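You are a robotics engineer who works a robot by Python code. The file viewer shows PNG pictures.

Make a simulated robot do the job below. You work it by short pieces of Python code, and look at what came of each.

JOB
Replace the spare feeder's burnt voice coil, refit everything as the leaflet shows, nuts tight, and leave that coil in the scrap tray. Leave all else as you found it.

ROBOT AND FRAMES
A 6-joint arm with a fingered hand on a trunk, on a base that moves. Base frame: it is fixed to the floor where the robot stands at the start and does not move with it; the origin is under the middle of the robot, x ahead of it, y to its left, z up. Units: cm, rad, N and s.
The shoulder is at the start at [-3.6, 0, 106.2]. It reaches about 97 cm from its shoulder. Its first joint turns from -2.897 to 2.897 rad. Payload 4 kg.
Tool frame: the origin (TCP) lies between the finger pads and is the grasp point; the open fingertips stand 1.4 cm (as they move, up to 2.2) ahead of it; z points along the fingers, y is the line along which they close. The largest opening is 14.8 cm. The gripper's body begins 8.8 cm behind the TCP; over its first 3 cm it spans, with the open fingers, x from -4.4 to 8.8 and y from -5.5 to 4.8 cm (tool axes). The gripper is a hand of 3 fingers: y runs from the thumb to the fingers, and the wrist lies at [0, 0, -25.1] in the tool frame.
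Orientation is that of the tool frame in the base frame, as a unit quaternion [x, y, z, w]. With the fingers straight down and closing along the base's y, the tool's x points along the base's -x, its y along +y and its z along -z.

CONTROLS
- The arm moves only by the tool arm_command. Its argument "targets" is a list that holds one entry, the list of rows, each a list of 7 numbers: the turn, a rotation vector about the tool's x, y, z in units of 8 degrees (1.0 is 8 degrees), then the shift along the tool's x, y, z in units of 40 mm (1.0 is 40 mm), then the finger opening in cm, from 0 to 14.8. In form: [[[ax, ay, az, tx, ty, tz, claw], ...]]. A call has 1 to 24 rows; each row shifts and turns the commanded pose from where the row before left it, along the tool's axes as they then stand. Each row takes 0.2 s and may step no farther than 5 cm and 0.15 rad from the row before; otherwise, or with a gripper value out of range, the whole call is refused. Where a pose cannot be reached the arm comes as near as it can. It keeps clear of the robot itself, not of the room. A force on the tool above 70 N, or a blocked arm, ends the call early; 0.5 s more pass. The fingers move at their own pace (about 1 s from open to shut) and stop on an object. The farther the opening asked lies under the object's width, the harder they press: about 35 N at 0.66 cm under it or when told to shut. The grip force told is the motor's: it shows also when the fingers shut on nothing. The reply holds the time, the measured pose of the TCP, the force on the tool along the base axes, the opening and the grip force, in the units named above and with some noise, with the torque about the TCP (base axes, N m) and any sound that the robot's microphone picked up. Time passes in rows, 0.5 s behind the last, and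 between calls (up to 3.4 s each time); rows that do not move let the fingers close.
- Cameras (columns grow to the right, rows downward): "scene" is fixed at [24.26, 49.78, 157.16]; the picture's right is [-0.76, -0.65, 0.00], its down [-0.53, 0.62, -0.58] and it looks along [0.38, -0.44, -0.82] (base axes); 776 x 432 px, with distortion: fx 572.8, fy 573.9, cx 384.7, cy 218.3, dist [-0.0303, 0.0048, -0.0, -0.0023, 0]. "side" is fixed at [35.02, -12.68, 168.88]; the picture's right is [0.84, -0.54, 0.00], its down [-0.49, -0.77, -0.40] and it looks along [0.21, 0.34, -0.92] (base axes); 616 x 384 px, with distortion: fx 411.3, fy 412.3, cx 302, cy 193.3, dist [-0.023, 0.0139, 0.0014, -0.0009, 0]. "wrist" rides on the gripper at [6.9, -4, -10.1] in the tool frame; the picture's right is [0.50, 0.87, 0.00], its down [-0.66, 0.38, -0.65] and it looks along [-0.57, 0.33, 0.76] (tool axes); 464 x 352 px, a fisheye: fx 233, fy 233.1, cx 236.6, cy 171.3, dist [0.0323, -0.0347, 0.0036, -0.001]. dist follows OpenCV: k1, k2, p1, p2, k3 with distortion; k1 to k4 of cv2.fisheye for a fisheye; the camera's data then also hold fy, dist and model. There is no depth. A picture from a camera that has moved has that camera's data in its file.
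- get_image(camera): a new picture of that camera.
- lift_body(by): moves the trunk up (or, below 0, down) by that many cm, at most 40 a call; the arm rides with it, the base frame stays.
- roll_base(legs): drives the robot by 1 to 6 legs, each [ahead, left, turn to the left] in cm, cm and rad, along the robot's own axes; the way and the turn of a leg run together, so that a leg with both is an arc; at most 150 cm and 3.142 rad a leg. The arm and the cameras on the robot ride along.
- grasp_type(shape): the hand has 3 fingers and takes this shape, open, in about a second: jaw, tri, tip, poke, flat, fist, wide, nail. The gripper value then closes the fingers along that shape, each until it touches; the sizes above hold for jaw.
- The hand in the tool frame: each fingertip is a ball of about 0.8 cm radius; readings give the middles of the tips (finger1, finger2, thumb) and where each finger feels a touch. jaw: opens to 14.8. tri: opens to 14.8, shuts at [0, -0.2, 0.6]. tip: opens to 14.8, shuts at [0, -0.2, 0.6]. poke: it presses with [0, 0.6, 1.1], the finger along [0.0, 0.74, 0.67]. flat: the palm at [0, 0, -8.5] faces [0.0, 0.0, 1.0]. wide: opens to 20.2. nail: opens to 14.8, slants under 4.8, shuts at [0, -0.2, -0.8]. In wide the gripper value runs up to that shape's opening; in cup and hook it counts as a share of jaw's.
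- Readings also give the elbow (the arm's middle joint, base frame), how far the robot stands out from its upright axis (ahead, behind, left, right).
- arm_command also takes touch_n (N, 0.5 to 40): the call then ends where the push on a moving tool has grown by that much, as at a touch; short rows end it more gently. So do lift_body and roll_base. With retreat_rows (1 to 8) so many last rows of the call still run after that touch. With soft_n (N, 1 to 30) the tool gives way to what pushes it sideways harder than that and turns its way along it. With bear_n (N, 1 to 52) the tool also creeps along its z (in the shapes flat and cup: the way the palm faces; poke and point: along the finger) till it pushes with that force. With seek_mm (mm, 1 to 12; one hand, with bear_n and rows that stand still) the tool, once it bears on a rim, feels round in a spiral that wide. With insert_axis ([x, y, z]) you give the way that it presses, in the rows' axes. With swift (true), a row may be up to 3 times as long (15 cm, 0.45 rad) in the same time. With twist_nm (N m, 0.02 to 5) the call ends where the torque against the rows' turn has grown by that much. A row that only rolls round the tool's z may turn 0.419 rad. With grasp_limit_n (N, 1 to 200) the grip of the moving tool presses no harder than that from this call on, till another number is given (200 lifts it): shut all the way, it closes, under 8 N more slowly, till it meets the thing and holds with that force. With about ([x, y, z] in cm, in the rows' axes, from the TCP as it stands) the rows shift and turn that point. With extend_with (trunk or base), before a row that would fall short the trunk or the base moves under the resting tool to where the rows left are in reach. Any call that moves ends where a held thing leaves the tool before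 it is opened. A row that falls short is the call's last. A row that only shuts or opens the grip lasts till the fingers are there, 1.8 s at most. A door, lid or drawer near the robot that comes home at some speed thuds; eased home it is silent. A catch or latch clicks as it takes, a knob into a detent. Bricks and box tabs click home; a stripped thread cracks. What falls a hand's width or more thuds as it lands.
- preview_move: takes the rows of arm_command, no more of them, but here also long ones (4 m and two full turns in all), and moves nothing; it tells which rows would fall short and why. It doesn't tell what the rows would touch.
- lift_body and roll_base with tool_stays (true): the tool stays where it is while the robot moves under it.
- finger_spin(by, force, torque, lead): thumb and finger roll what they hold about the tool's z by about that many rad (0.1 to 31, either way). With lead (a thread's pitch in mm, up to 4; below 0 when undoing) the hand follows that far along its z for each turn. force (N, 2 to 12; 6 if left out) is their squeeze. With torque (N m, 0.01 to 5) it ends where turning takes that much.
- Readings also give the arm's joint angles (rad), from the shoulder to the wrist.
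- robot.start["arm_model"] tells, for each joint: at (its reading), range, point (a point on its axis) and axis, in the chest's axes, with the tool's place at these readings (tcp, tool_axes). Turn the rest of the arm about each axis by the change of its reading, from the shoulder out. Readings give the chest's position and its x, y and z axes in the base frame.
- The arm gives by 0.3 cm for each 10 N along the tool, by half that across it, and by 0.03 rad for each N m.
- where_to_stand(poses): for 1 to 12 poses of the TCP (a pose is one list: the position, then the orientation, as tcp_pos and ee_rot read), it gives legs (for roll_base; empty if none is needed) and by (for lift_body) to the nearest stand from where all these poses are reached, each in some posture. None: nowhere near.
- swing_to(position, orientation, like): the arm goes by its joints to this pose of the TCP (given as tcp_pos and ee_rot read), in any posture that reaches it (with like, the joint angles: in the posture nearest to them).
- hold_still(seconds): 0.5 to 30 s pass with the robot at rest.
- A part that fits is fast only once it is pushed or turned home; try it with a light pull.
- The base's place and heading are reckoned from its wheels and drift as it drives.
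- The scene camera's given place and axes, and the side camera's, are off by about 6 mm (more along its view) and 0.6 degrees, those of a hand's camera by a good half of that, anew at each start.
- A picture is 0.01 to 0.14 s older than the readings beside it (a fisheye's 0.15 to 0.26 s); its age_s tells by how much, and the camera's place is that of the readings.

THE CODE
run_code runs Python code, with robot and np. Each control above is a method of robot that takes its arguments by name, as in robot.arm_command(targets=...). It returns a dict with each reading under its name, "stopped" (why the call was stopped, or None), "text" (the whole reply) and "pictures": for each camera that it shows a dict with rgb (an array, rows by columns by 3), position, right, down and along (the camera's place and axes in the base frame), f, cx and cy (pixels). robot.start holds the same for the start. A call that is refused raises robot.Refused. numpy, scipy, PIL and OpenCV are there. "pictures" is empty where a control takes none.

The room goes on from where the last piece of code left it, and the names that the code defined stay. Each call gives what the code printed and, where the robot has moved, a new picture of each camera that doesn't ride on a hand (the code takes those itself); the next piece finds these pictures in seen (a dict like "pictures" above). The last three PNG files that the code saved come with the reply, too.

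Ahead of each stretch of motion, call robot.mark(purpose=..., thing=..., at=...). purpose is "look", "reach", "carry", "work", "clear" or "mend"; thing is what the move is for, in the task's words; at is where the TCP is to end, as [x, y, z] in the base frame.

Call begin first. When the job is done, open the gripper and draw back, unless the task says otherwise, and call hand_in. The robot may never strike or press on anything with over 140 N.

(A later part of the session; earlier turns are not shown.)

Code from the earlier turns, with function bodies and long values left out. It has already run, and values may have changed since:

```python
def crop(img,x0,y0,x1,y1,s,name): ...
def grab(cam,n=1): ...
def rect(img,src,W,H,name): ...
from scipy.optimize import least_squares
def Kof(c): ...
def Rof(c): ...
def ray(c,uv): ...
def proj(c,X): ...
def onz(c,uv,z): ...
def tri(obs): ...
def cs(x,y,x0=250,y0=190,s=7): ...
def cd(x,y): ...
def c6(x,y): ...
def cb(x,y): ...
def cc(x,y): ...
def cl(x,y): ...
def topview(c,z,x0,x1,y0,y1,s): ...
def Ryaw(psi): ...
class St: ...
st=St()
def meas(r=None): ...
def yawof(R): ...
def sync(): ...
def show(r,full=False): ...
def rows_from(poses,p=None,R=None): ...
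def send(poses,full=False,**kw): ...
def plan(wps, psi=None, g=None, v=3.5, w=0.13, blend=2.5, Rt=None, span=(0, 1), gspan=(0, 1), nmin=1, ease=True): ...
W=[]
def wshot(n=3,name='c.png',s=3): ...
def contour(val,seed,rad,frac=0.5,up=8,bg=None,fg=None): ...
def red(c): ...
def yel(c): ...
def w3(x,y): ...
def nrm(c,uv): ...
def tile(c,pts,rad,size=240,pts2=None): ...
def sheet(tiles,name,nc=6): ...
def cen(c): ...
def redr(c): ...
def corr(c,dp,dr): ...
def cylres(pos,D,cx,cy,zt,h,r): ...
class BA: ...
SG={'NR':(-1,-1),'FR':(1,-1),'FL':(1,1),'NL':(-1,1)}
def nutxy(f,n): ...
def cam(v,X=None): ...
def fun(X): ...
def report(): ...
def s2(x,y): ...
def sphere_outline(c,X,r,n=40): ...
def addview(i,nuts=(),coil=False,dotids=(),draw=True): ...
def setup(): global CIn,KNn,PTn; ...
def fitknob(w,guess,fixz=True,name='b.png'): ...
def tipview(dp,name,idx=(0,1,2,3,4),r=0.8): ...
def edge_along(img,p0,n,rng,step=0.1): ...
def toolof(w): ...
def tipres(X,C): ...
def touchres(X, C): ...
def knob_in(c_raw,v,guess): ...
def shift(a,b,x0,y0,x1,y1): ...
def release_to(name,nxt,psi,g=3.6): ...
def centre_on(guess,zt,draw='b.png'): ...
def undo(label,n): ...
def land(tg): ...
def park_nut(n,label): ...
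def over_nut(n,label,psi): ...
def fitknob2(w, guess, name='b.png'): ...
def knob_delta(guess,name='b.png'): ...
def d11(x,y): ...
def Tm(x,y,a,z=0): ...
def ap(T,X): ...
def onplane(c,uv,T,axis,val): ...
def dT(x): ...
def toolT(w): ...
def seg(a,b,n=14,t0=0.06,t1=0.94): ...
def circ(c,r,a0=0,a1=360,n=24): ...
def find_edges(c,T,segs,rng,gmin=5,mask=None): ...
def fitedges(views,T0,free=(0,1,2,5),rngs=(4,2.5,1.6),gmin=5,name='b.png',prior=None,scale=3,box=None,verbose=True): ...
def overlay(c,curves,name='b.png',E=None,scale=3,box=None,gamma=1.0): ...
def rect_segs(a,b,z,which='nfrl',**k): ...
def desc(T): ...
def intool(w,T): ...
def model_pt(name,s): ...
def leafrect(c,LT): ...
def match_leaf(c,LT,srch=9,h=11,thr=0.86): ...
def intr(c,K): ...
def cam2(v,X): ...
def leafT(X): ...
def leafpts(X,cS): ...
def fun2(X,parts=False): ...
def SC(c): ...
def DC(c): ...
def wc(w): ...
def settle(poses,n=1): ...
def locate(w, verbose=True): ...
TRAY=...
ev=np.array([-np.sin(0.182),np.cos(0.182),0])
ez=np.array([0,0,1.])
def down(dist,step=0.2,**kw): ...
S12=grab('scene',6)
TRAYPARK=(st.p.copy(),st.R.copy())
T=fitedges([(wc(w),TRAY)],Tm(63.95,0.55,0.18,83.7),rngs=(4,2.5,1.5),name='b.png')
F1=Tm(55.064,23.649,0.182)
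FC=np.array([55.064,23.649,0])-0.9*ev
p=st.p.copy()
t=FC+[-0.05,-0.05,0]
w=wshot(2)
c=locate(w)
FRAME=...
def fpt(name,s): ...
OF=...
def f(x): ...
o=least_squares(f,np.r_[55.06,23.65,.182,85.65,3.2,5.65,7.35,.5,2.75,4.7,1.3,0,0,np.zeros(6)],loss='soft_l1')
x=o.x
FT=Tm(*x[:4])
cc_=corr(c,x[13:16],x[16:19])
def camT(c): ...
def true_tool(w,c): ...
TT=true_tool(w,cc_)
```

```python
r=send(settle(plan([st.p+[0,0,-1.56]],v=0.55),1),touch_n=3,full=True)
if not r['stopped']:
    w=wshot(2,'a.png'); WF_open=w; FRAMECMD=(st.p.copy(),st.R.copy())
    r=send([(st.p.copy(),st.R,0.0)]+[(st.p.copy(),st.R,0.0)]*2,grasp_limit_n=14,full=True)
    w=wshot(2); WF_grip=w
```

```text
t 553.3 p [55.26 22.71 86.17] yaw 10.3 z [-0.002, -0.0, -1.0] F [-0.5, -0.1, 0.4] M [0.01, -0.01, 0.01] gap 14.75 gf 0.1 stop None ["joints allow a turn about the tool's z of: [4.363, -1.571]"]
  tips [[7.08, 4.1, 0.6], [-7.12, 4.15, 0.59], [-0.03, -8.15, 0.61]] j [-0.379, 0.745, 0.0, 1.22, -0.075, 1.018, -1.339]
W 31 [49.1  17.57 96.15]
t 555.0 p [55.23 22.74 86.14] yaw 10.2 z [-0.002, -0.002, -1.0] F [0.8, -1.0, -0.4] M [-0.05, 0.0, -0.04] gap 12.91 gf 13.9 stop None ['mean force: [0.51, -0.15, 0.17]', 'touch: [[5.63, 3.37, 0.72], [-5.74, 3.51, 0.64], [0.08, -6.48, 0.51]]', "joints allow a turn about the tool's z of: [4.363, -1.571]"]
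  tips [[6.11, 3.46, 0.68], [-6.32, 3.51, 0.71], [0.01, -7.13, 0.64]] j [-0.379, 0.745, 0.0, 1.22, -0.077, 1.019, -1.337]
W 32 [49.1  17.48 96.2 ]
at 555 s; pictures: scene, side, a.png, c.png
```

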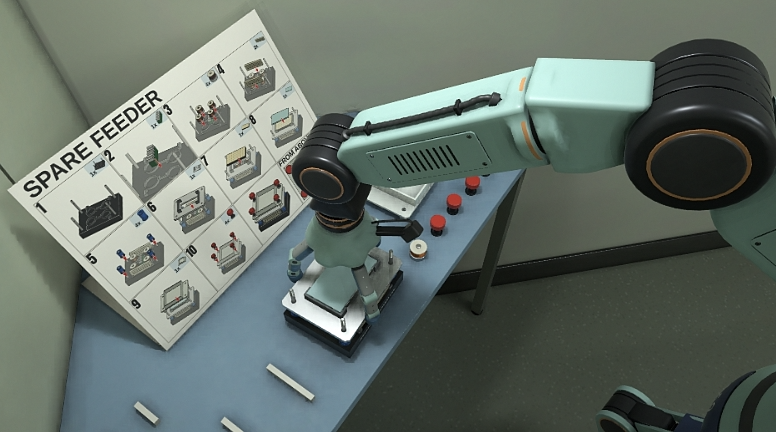

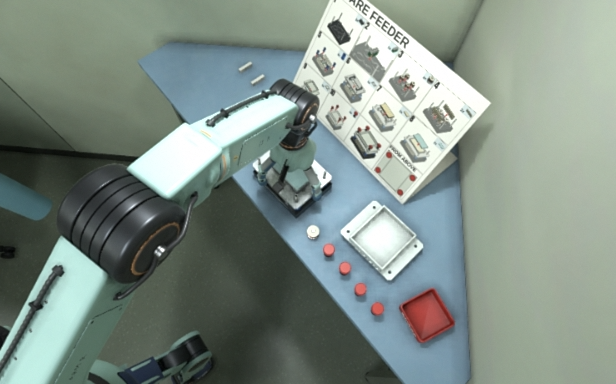

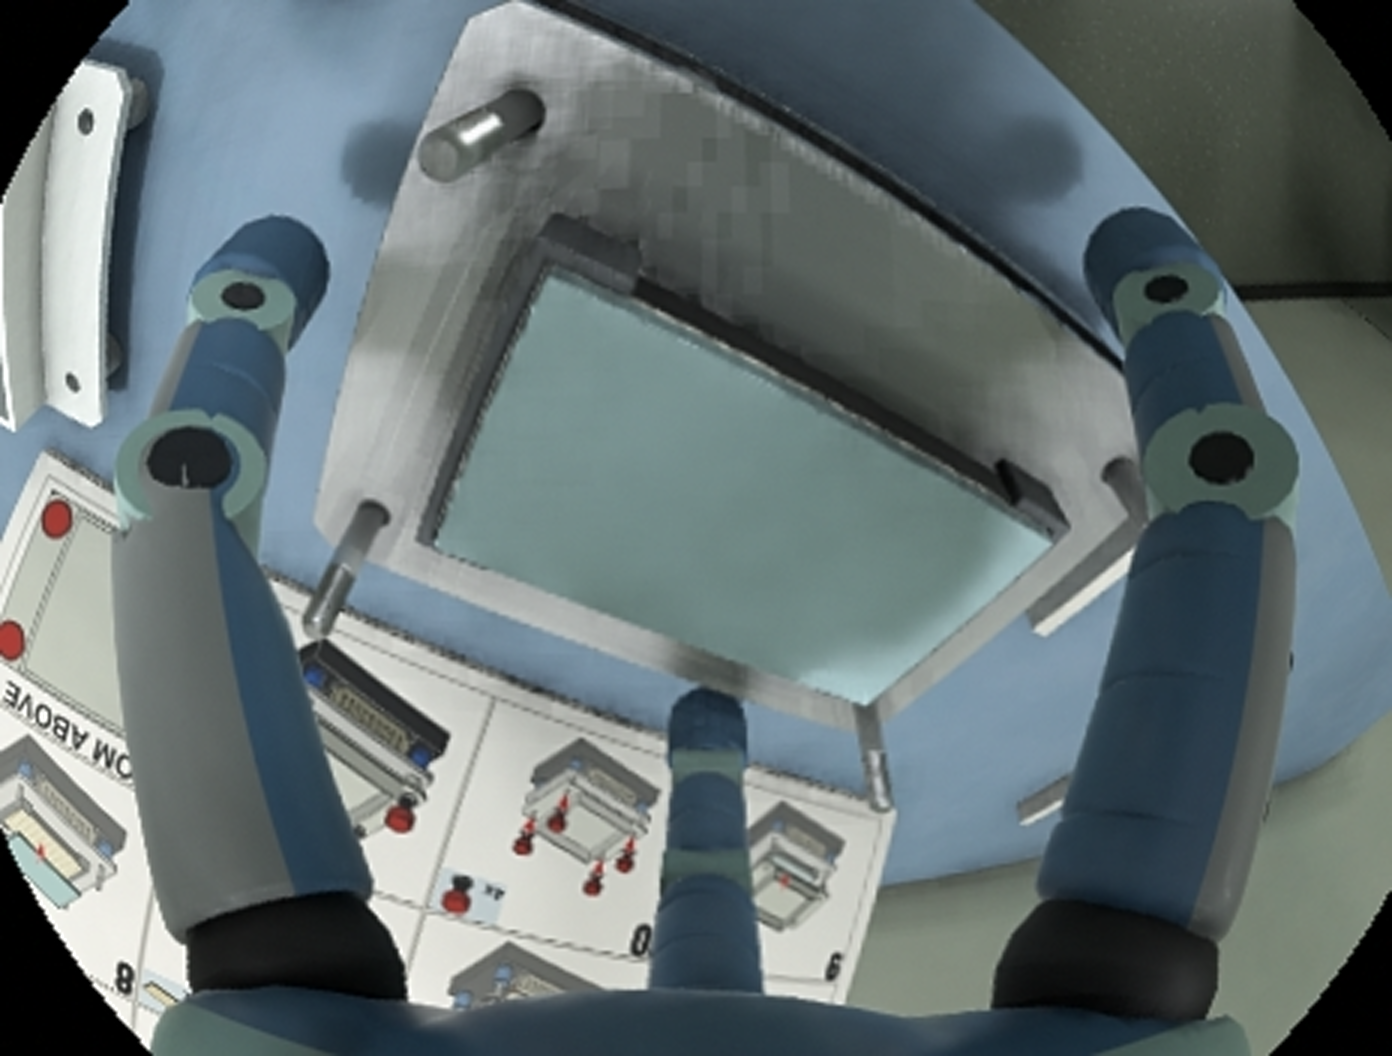

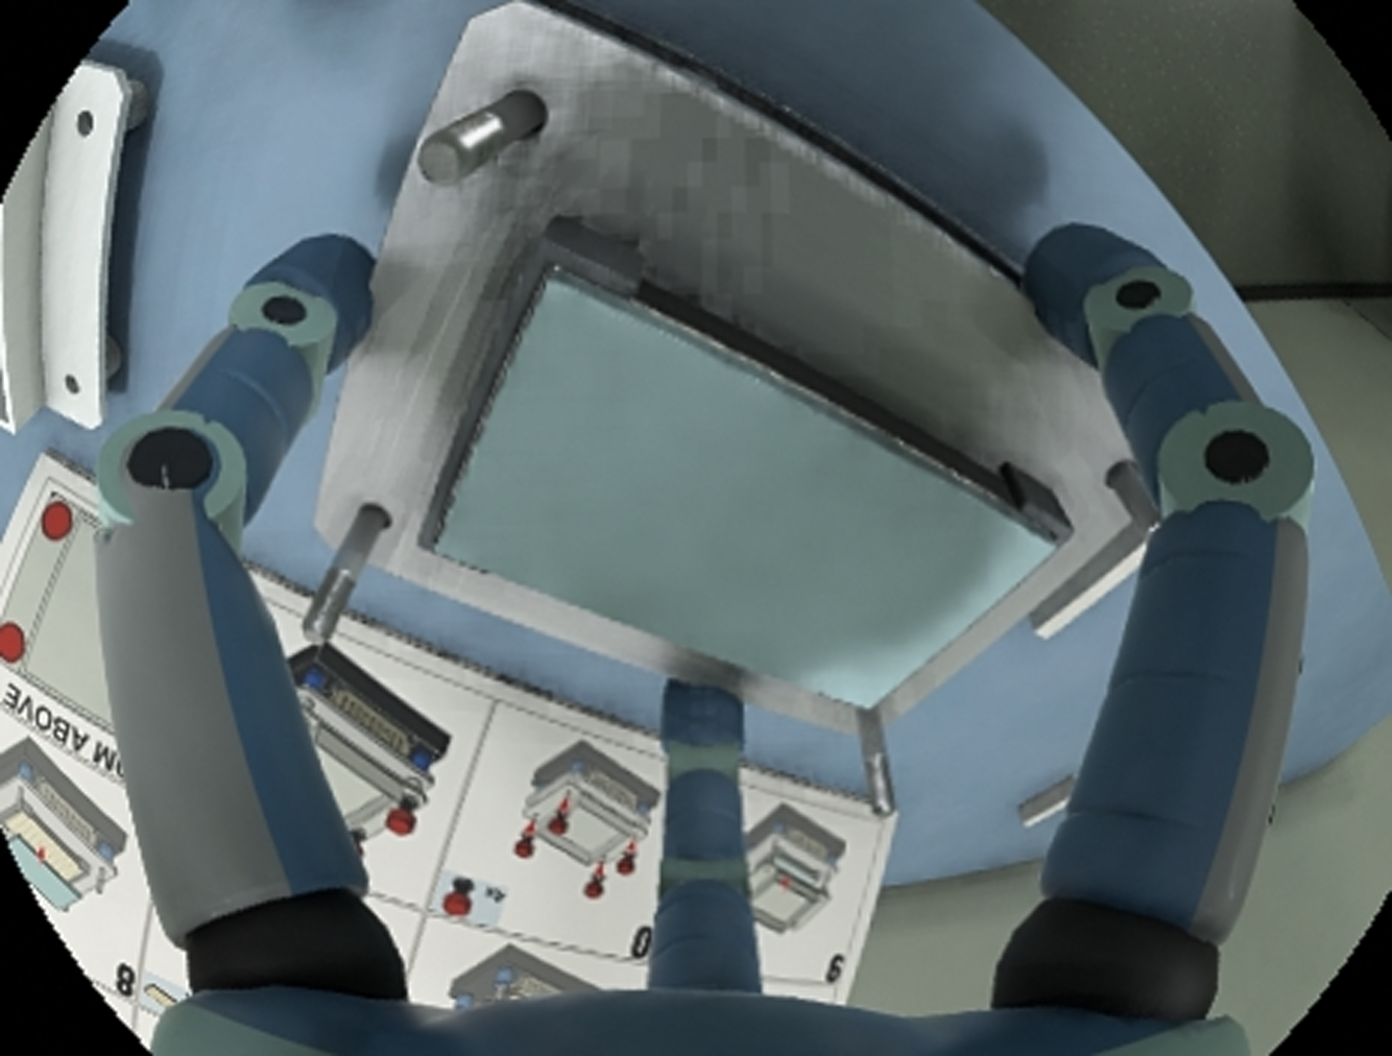

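```python
robot.mark(purpose='carry',thing='frame plate with light panel and glass',at=[51.4,41.4,81.9])
p=st.p.copy()
r=send(settle([(p+ez*z,st.R,0) for z in [0.15,0.35,0.65,1.0,1.4,1.8,2.2,2.6,3.0,3.4,3.8,4.1]],3),touch_n=7,full=True)
w=wshot(2); c=locate(w); WF_up=w; FRAMEUP=(st.p.copy(),st.R.copy())
SF_up=grab('scene',6); crop(SF_up['rgb'],250,190,450,380,7,'a.png')
```

```text
t 558.2 p [55.37 22.7  90.28] yaw 10.3 z [-0.002, -0.002, -1.0] F [0.4, 0.1, -2.8] M [-0.03, 0.0, -0.01] gap 12.84 gf 13.9 stop None ['mean force: [0.24, -0.01, -3.73]', 'touch: [[5.75, 3.48, 0.71], [-5.73, 3.61, 0.62], [0.0, -6.32, 0.62]]', "joints allow a turn about the tool's z of: [4.363, -1.571]"]
  tips [[6.19, 3.52, 0.7], [-6.18, 3.57, 0.71], [0.02, -6.92, 0.62]] j [-0.384, 0.695, 0.0, 1.192, -0.073, 1.096, -1.34]
W 33 [ 49.14  17.57 100.36]
leaflet 30 shift [ 0.008 -0.076 -0.002] [0.    0.001 0.001]
at 558 s; pictures: scene, side, c.png, a.png
```

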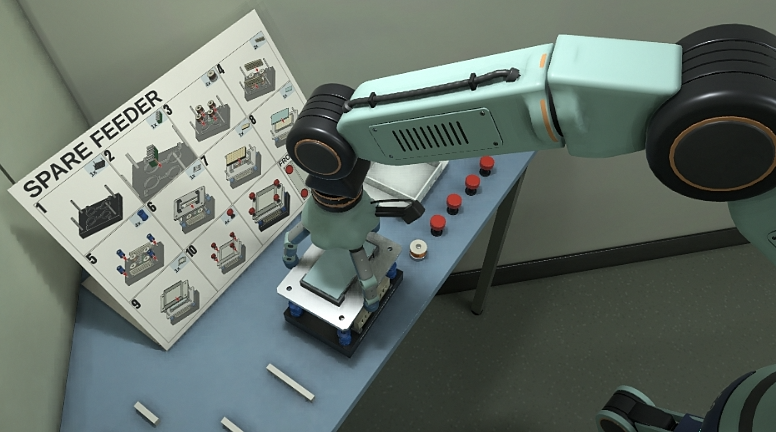

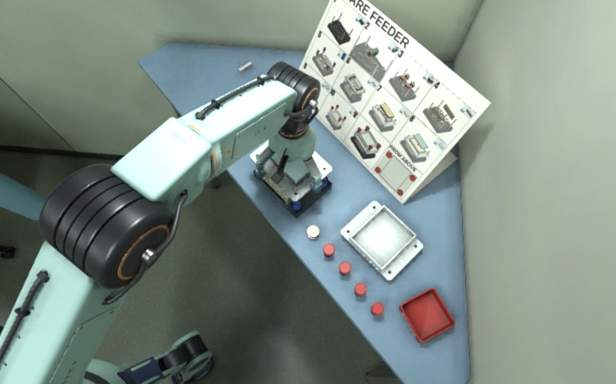

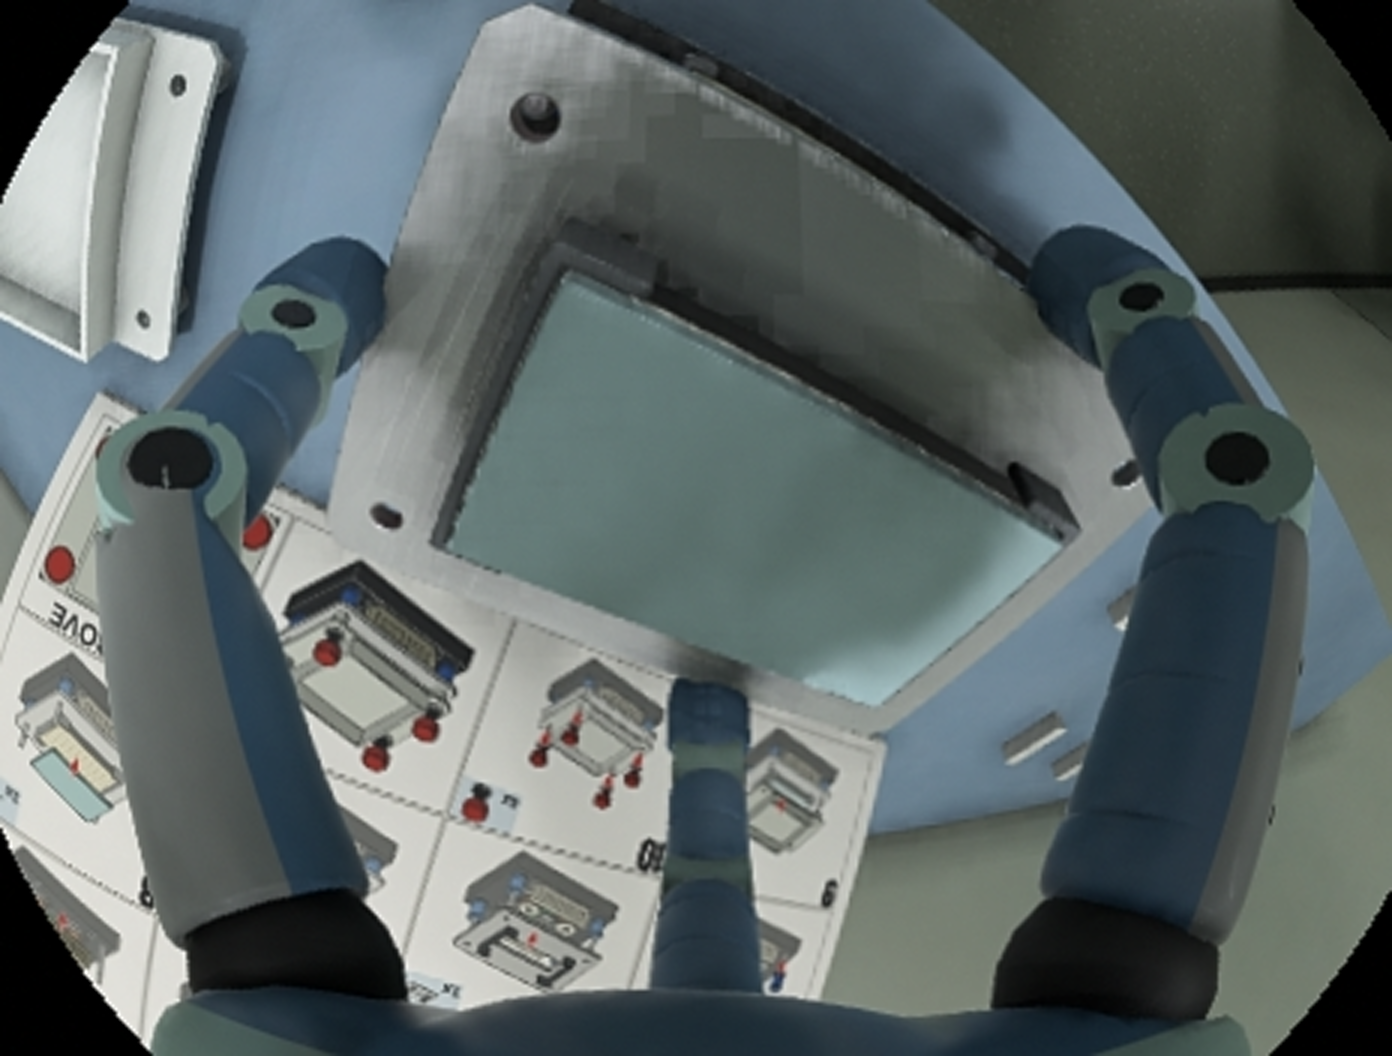

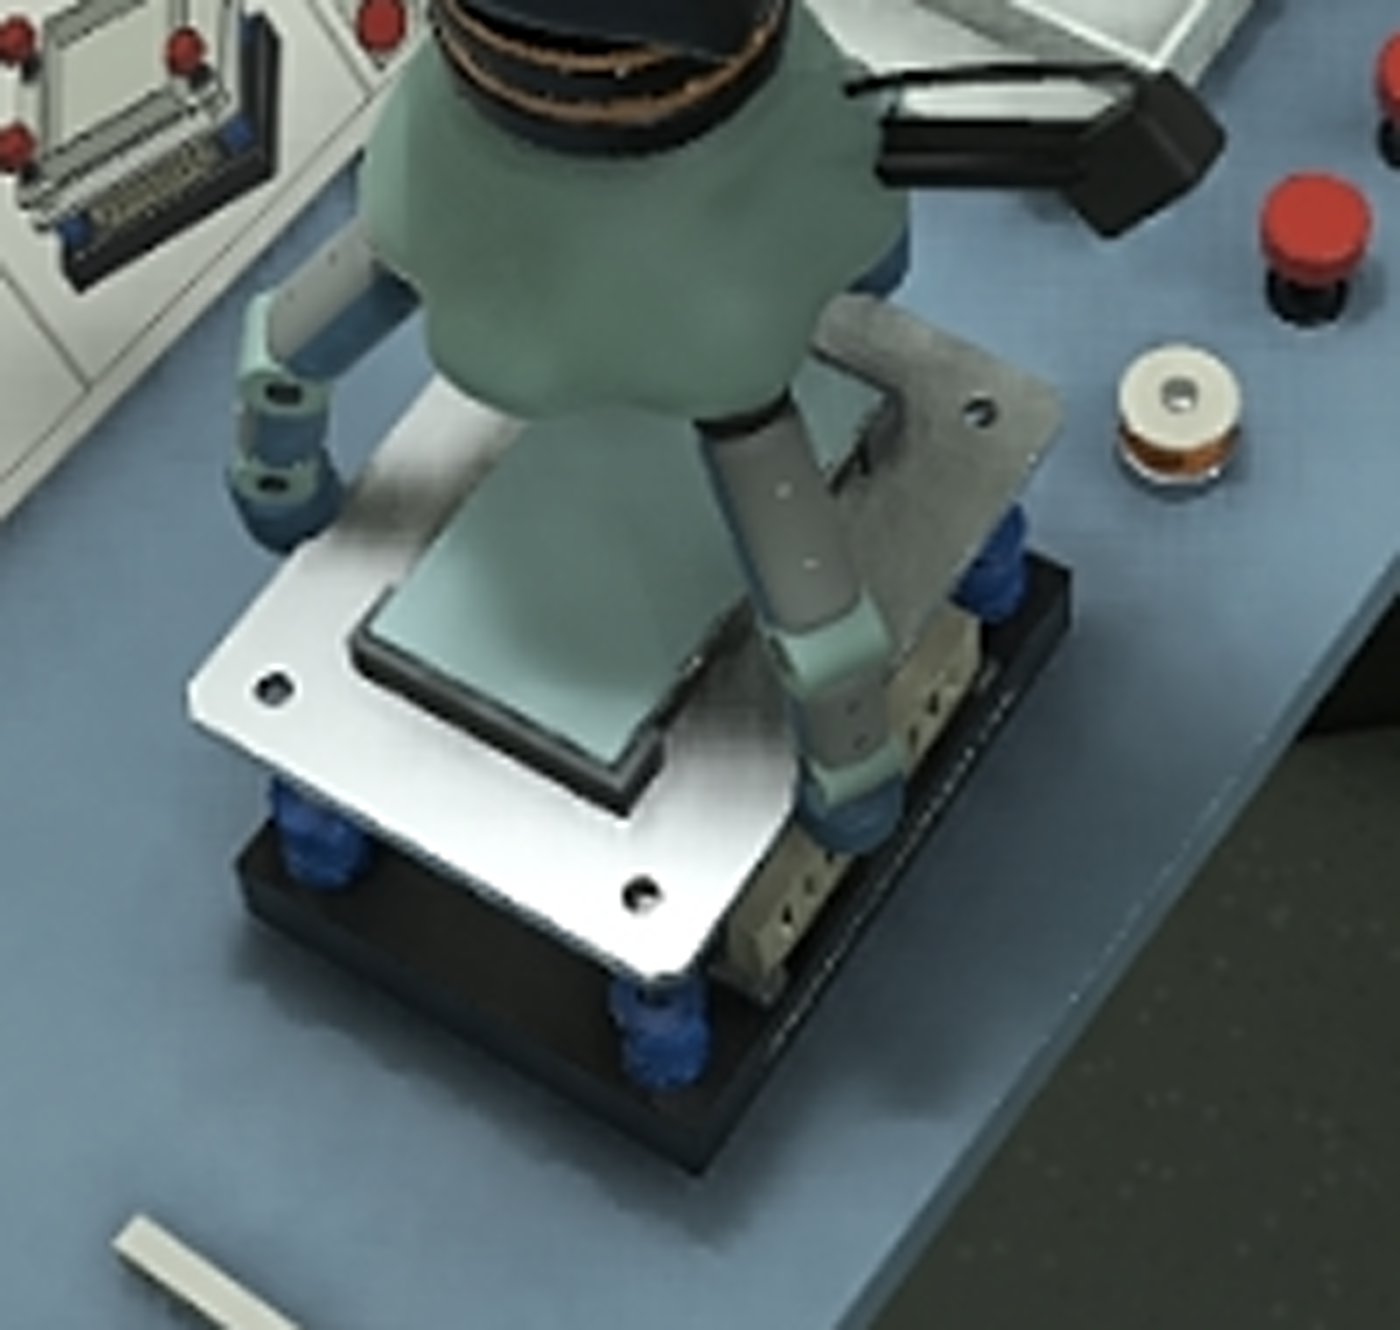

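```python
p=st.p.copy(); FP=np.array([51.36,41.2,0])
r=send(plan([p+[0,0,1.4],FP+[0,0,91.3],FP+[0,0,82.7]],psi=np.radians(6.8),v=2.3,blend=2.0,span=(0.1,0.7)),full=True)
w=wshot(2,'a.png')
r=down(1.4,0.2,touch_n=4,full=True)
w=wshot(2)
S13=grab('scene',8); crop(S13['rgb'],260,210,420,370,9,'b.png')
```

```text
t 561.5 p [51.59 41.32 82.72] yaw 6.9 z [-0.004, 0.002, -1.0] F [0.4, 0.1, -2.9] M [-0.03, -0.02, -0.03] gap 12.82 gf 13.8 stop None ['touch: [[5.74, 3.59, 0.71], [-5.72, 3.73, 0.6], [-0.01, -6.32, 0.56]]', "joints allow a turn about the tool's z of: [4.014, -1.92]"]
  tips [[6.19, 3.64, 0.66], [-6.2, 3.67, 0.55], [-0.03, -6.84, 0.66]] j [-0.651, 1.007, 0.0, 0.836, -0.11, 1.164, -1.004]
W 34 [45.18 36.45 92.84]
t 563.1 p [51.5  41.22 82.23] yaw 6.9 z [-0.004, 0.002, -1.0] F [1.4, 0.0, -1.6] M [-0.13, -0.02, 0.01] gap 12.84 gf 13.6 stop stopped in row 6: the force on the tool changed by as much as was asked; the commanded pose now lies on the row's line, as far along as the tool got ['touch: [[5.68, 3.56, 0.75], [-5.75, 3.73, 0.65], [0.02, -6.23, 0.58]]', "joints allow a turn about the tool's z of: [4.014, -1.92]", "stopped in row 6: the force on the tool changed by as much as was asked; the commanded pose now lies on the row's line, as far along as the tool got"]
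  tips [[6.19, 3.64, 0.66], [-6.2, 3.67, 0.55], [-0.03, -6.84, 0.66]] j [-0.651, 1.014, 0.0, 0.838, -0.113, 1.155, -1.002]
W 35 [45.05 36.41 92.27]
at 563 s; pictures: scene, side, a.png, c.png, b.png
```

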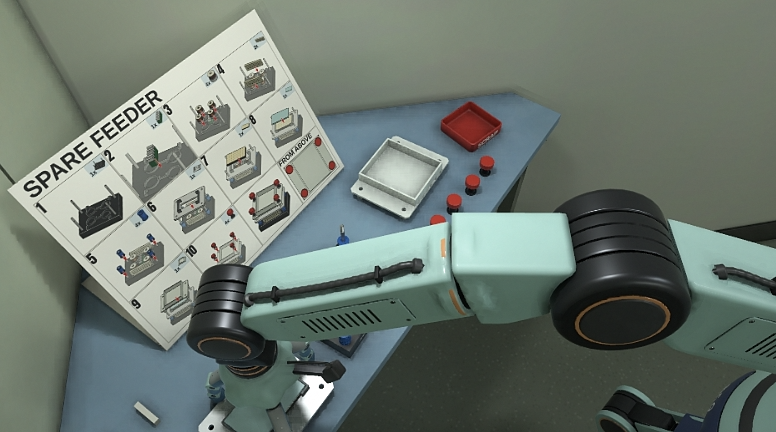

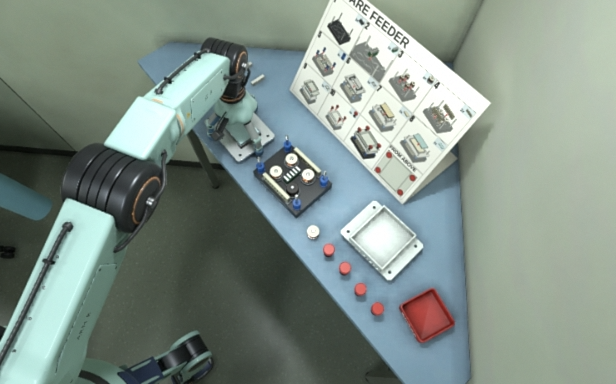

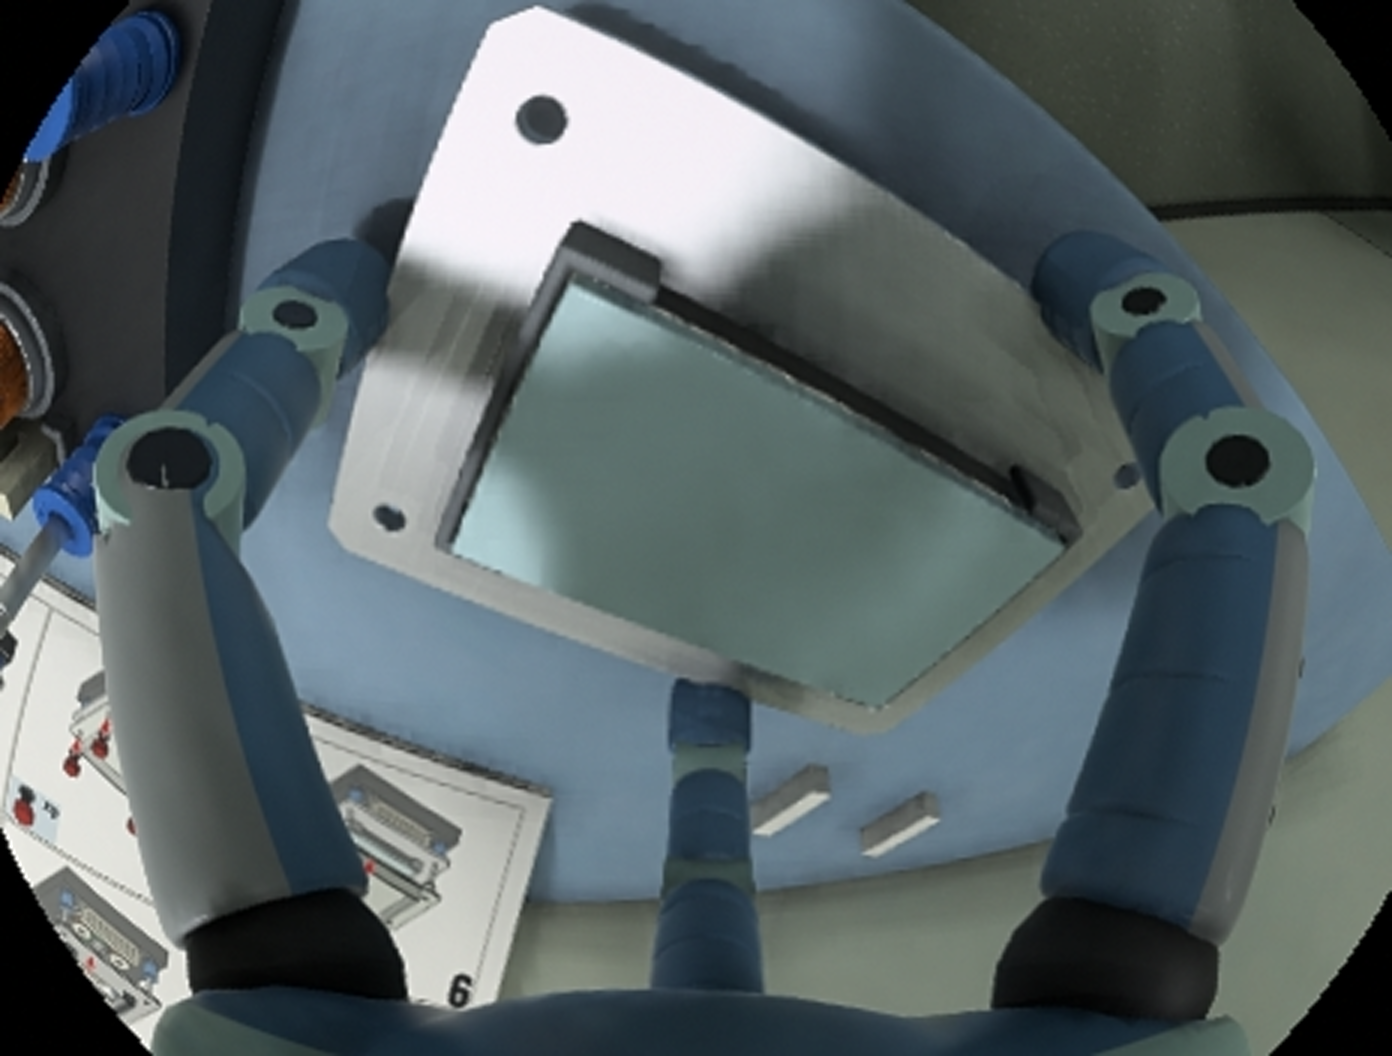

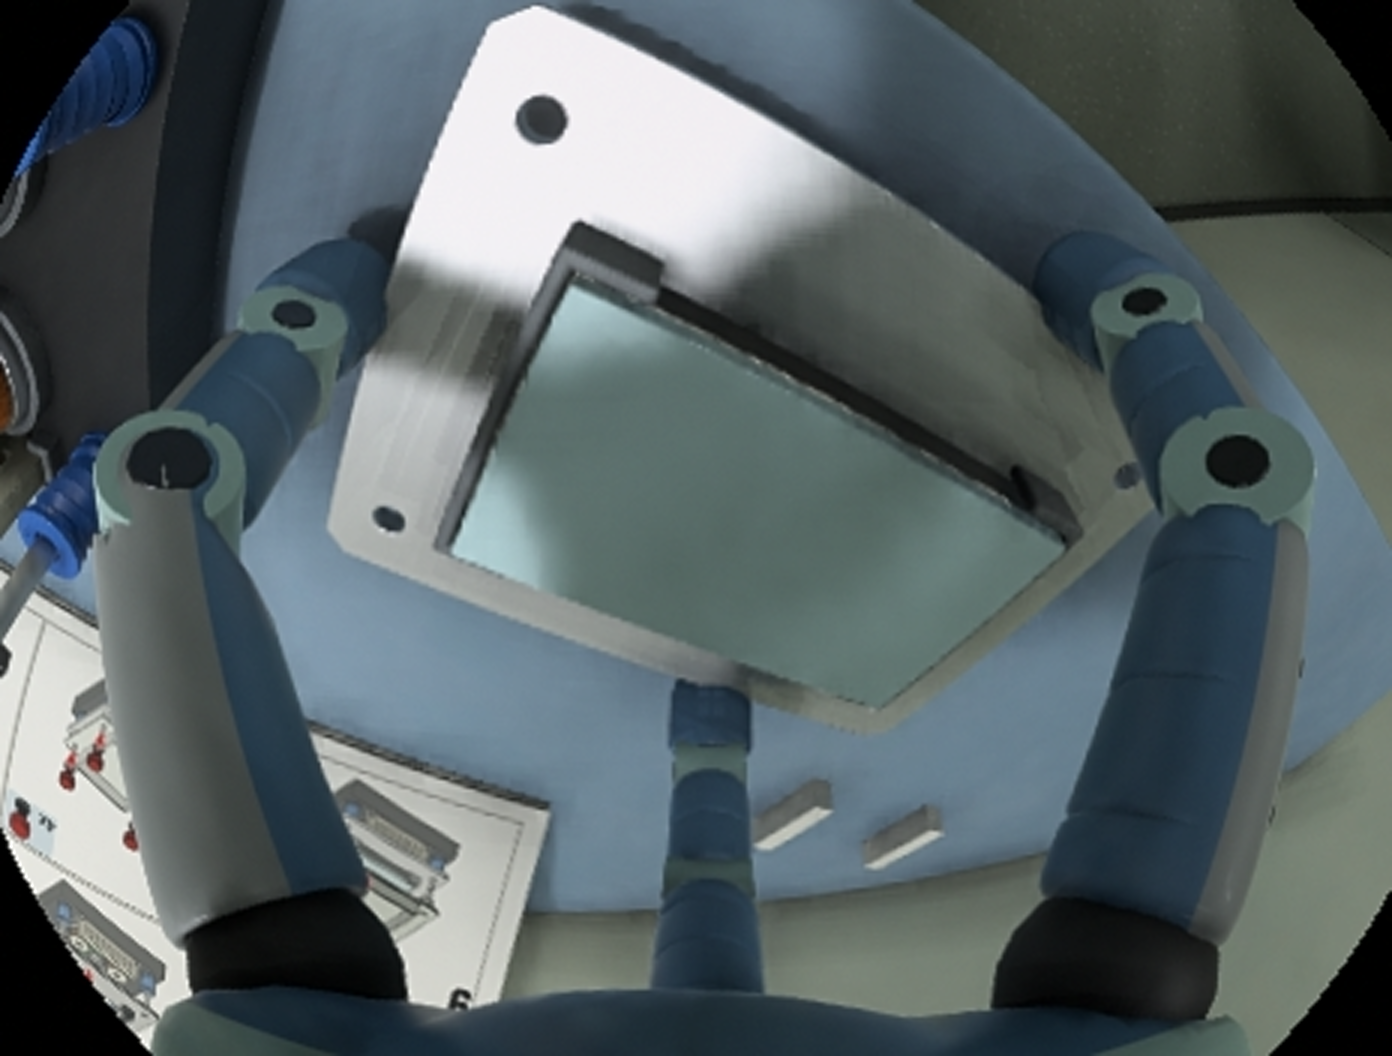

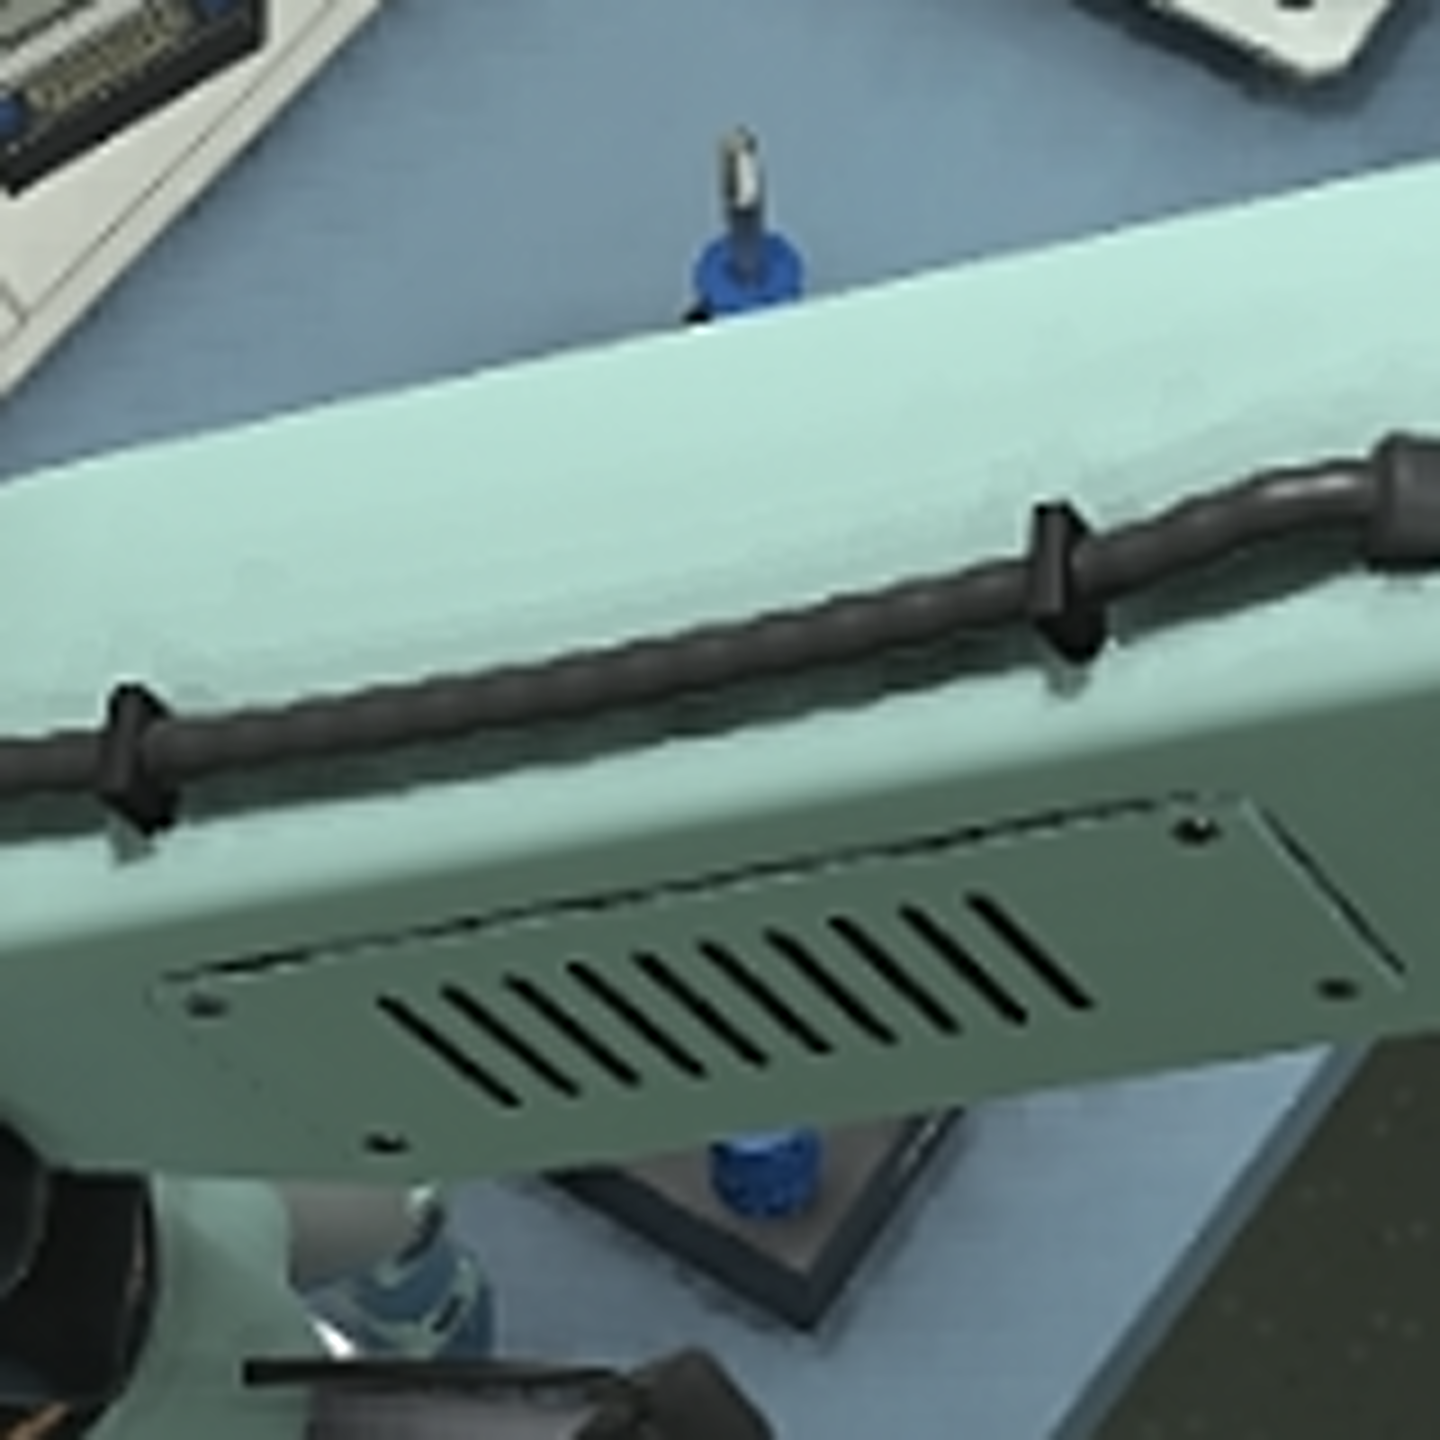

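```python
p=st.p.copy()
r=send([(p-ez*0.12,st.R,0)]*4,full=True)
FRAMEPARK=(st.p.copy(),st.R.copy())
mf=r['mean force']
if mf[2]>-1.2:
    robot.mark(purpose='clear',thing='frame plate with light panel and glass',at=list(st.p+[0,0,3]))
    r=send([(st.p.copy(),st.R,14.8)],full=True)
w=wshot(2); WF_park=w
D13=grab('side',16); crop(D13['rgb'],245,130,345,245,12,'a.png')
```

```text
t 564.5 p [51.49 41.22 82.21] yaw 6.9 z [-0.004, 0.002, -1.0] F [-0.5, -1.0, -0.3] M [-0.09, 0.01, 0.03] gap 12.84 gf 14.3 stop None ['mean force: [0.08, 0.23, -0.42]', 'touch: [[5.65, 3.55, 0.76], [-5.76, 3.71, 0.63], [-0.01, -6.22, 0.63]]', "joints allow a turn about the tool's z of: [4.014, -1.92]"]
  tips [[6.19, 3.64, 0.66], [-6.2, 3.67, 0.55], [0.02, -6.9, 0.71]] j [-0.651, 1.014, 0.0, 0.838, -0.112, 1.155, -1.002]
t 565.6 p [51.47 41.25 82.08] yaw 6.9 z [-0.004, 0.004, -1.0] F [0.1, 0.5, 0.1] M [0.02, -0.05, 0.03] gap 14.74 gf 0.0 stop None ['mean force: [0.23, 0.02, 0.19]', "joints allow a turn about the tool's z of: [4.014, -1.92]"]
  tips [[7.15, 4.24, 0.58], [-7.1, 4.18, 0.59], [-0.01, -8.29, 0.51]] j [-0.649, 1.014, 0.0, 0.841, -0.11, 1.15, -1.004]
W 36 [45.08 36.43 92.08]
at 566 s; pictures: scene, side, c.png, a.png
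```

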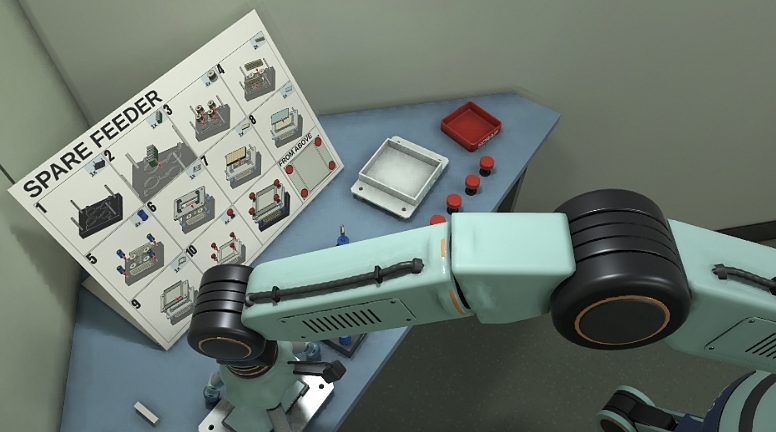

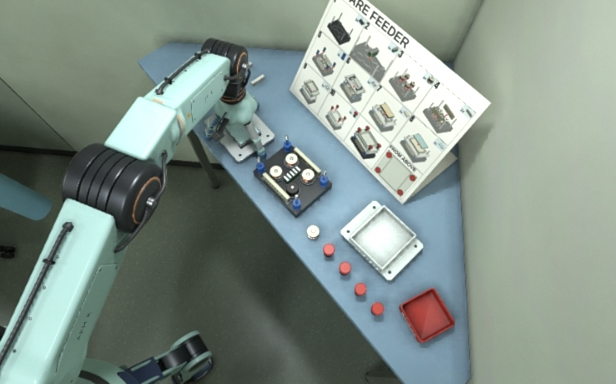

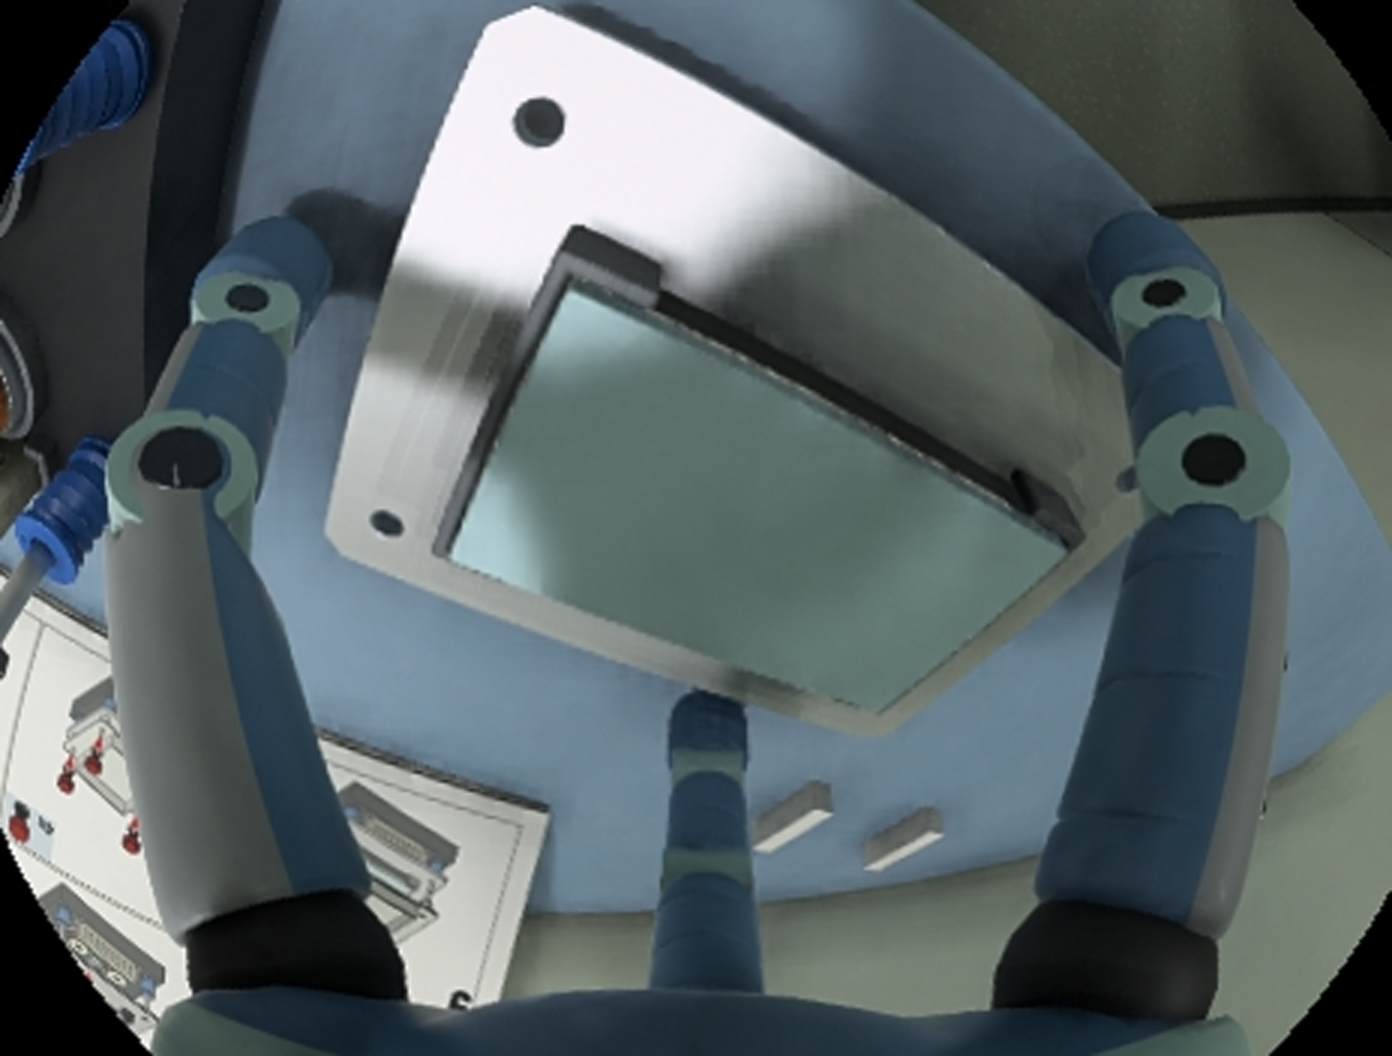

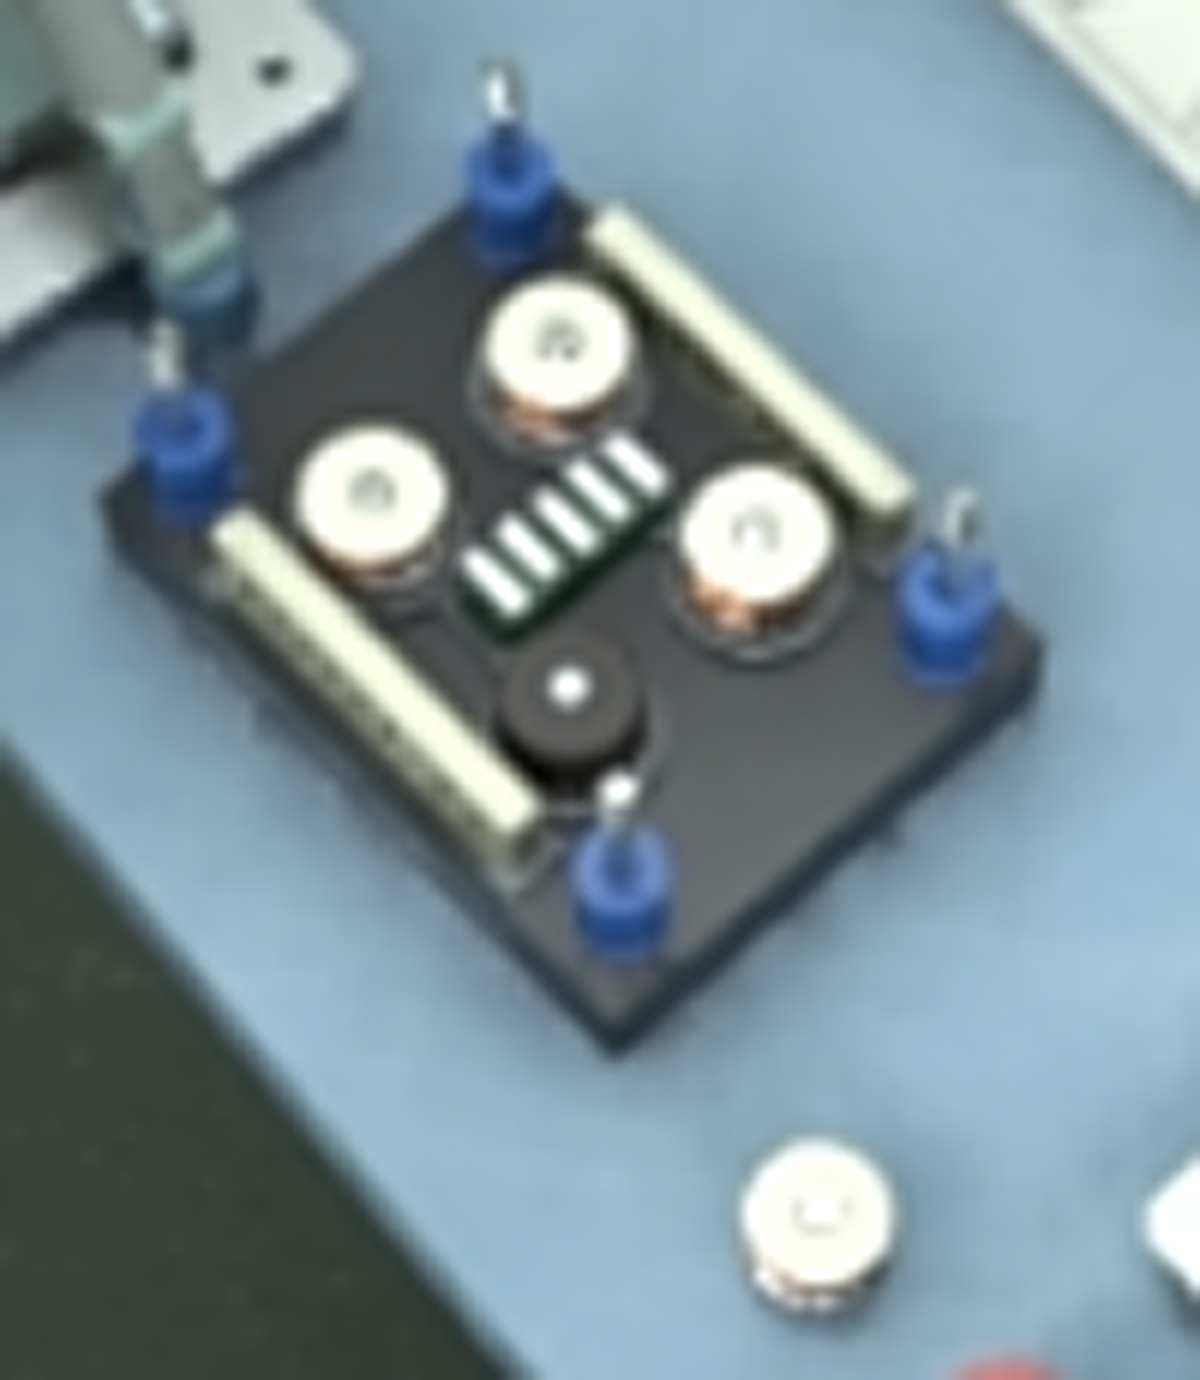

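```python
F1=Tm(55.05,23.67,0.1815)
def d13(x,y): return cs(x,y,245,130,12)
cD=DC(D13)
for k,(uv,z) in dict(burnt=((570,692),84.6),FRc=((757,534),84.6),FLc=((560,345),84.6),NLc=((372,495),84.6),bN1=((520,818),84.6),bN2=((228,527),84.6),bF1=((897,498),84.6),bF2=((603,220),84.6),
   t1=((512,618),84.0),t2=((462,563),84.0),t3=((670,480),84.0),t4=((620,432),84.0),spNR=((620,870),85.2),spFR=((948,590),85.2),spFL=((511,170),85.2),spNL=((183,428),85.2),newc=((818,1215),82.2)).items():
    print(k,onplane(cD,d13(*uv),F1,2,z))
crop(W[35]['rgb'],0,0,70,230,6,'a.png'); crop(W[34]['rgb'],0,0,70,230,6,'b.png'); crop(W[11]['rgb'],245,160,305,230,16,'c.png')
```

```text
burnt [-2.3   -2.745 84.6  ]
FRc [ 2.469 -2.749 84.6  ]
FLc [ 2.471  2.756 84.6  ]
NLc [-2.283  2.821 84.6  ]
bN1 [-4.679 -3.985 84.6  ]
bN2 [-4.711  4.174 84.6  ]
bF1 [ 4.918 -4.007 84.6  ]
bF2 [ 4.925  4.207 84.6  ]
t1 [-1.898 -0.663 84.   ]
t2 [-1.819  0.833 84.   ]
t3 [ 2.247 -0.574 84.   ]
t4 [ 2.246  0.831 84.   ]
spNR [-4.194 -6.183 85.2  ]
spFR [ 4.065 -6.228 85.2  ]
spFL [ 4.152  5.977 85.2  ]
spNL [-4.125  6.068 85.2  ]
newc [ -5.36  -12.707  82.2  ]
at 566 s; pictures: a.png, b.png, c.png
```

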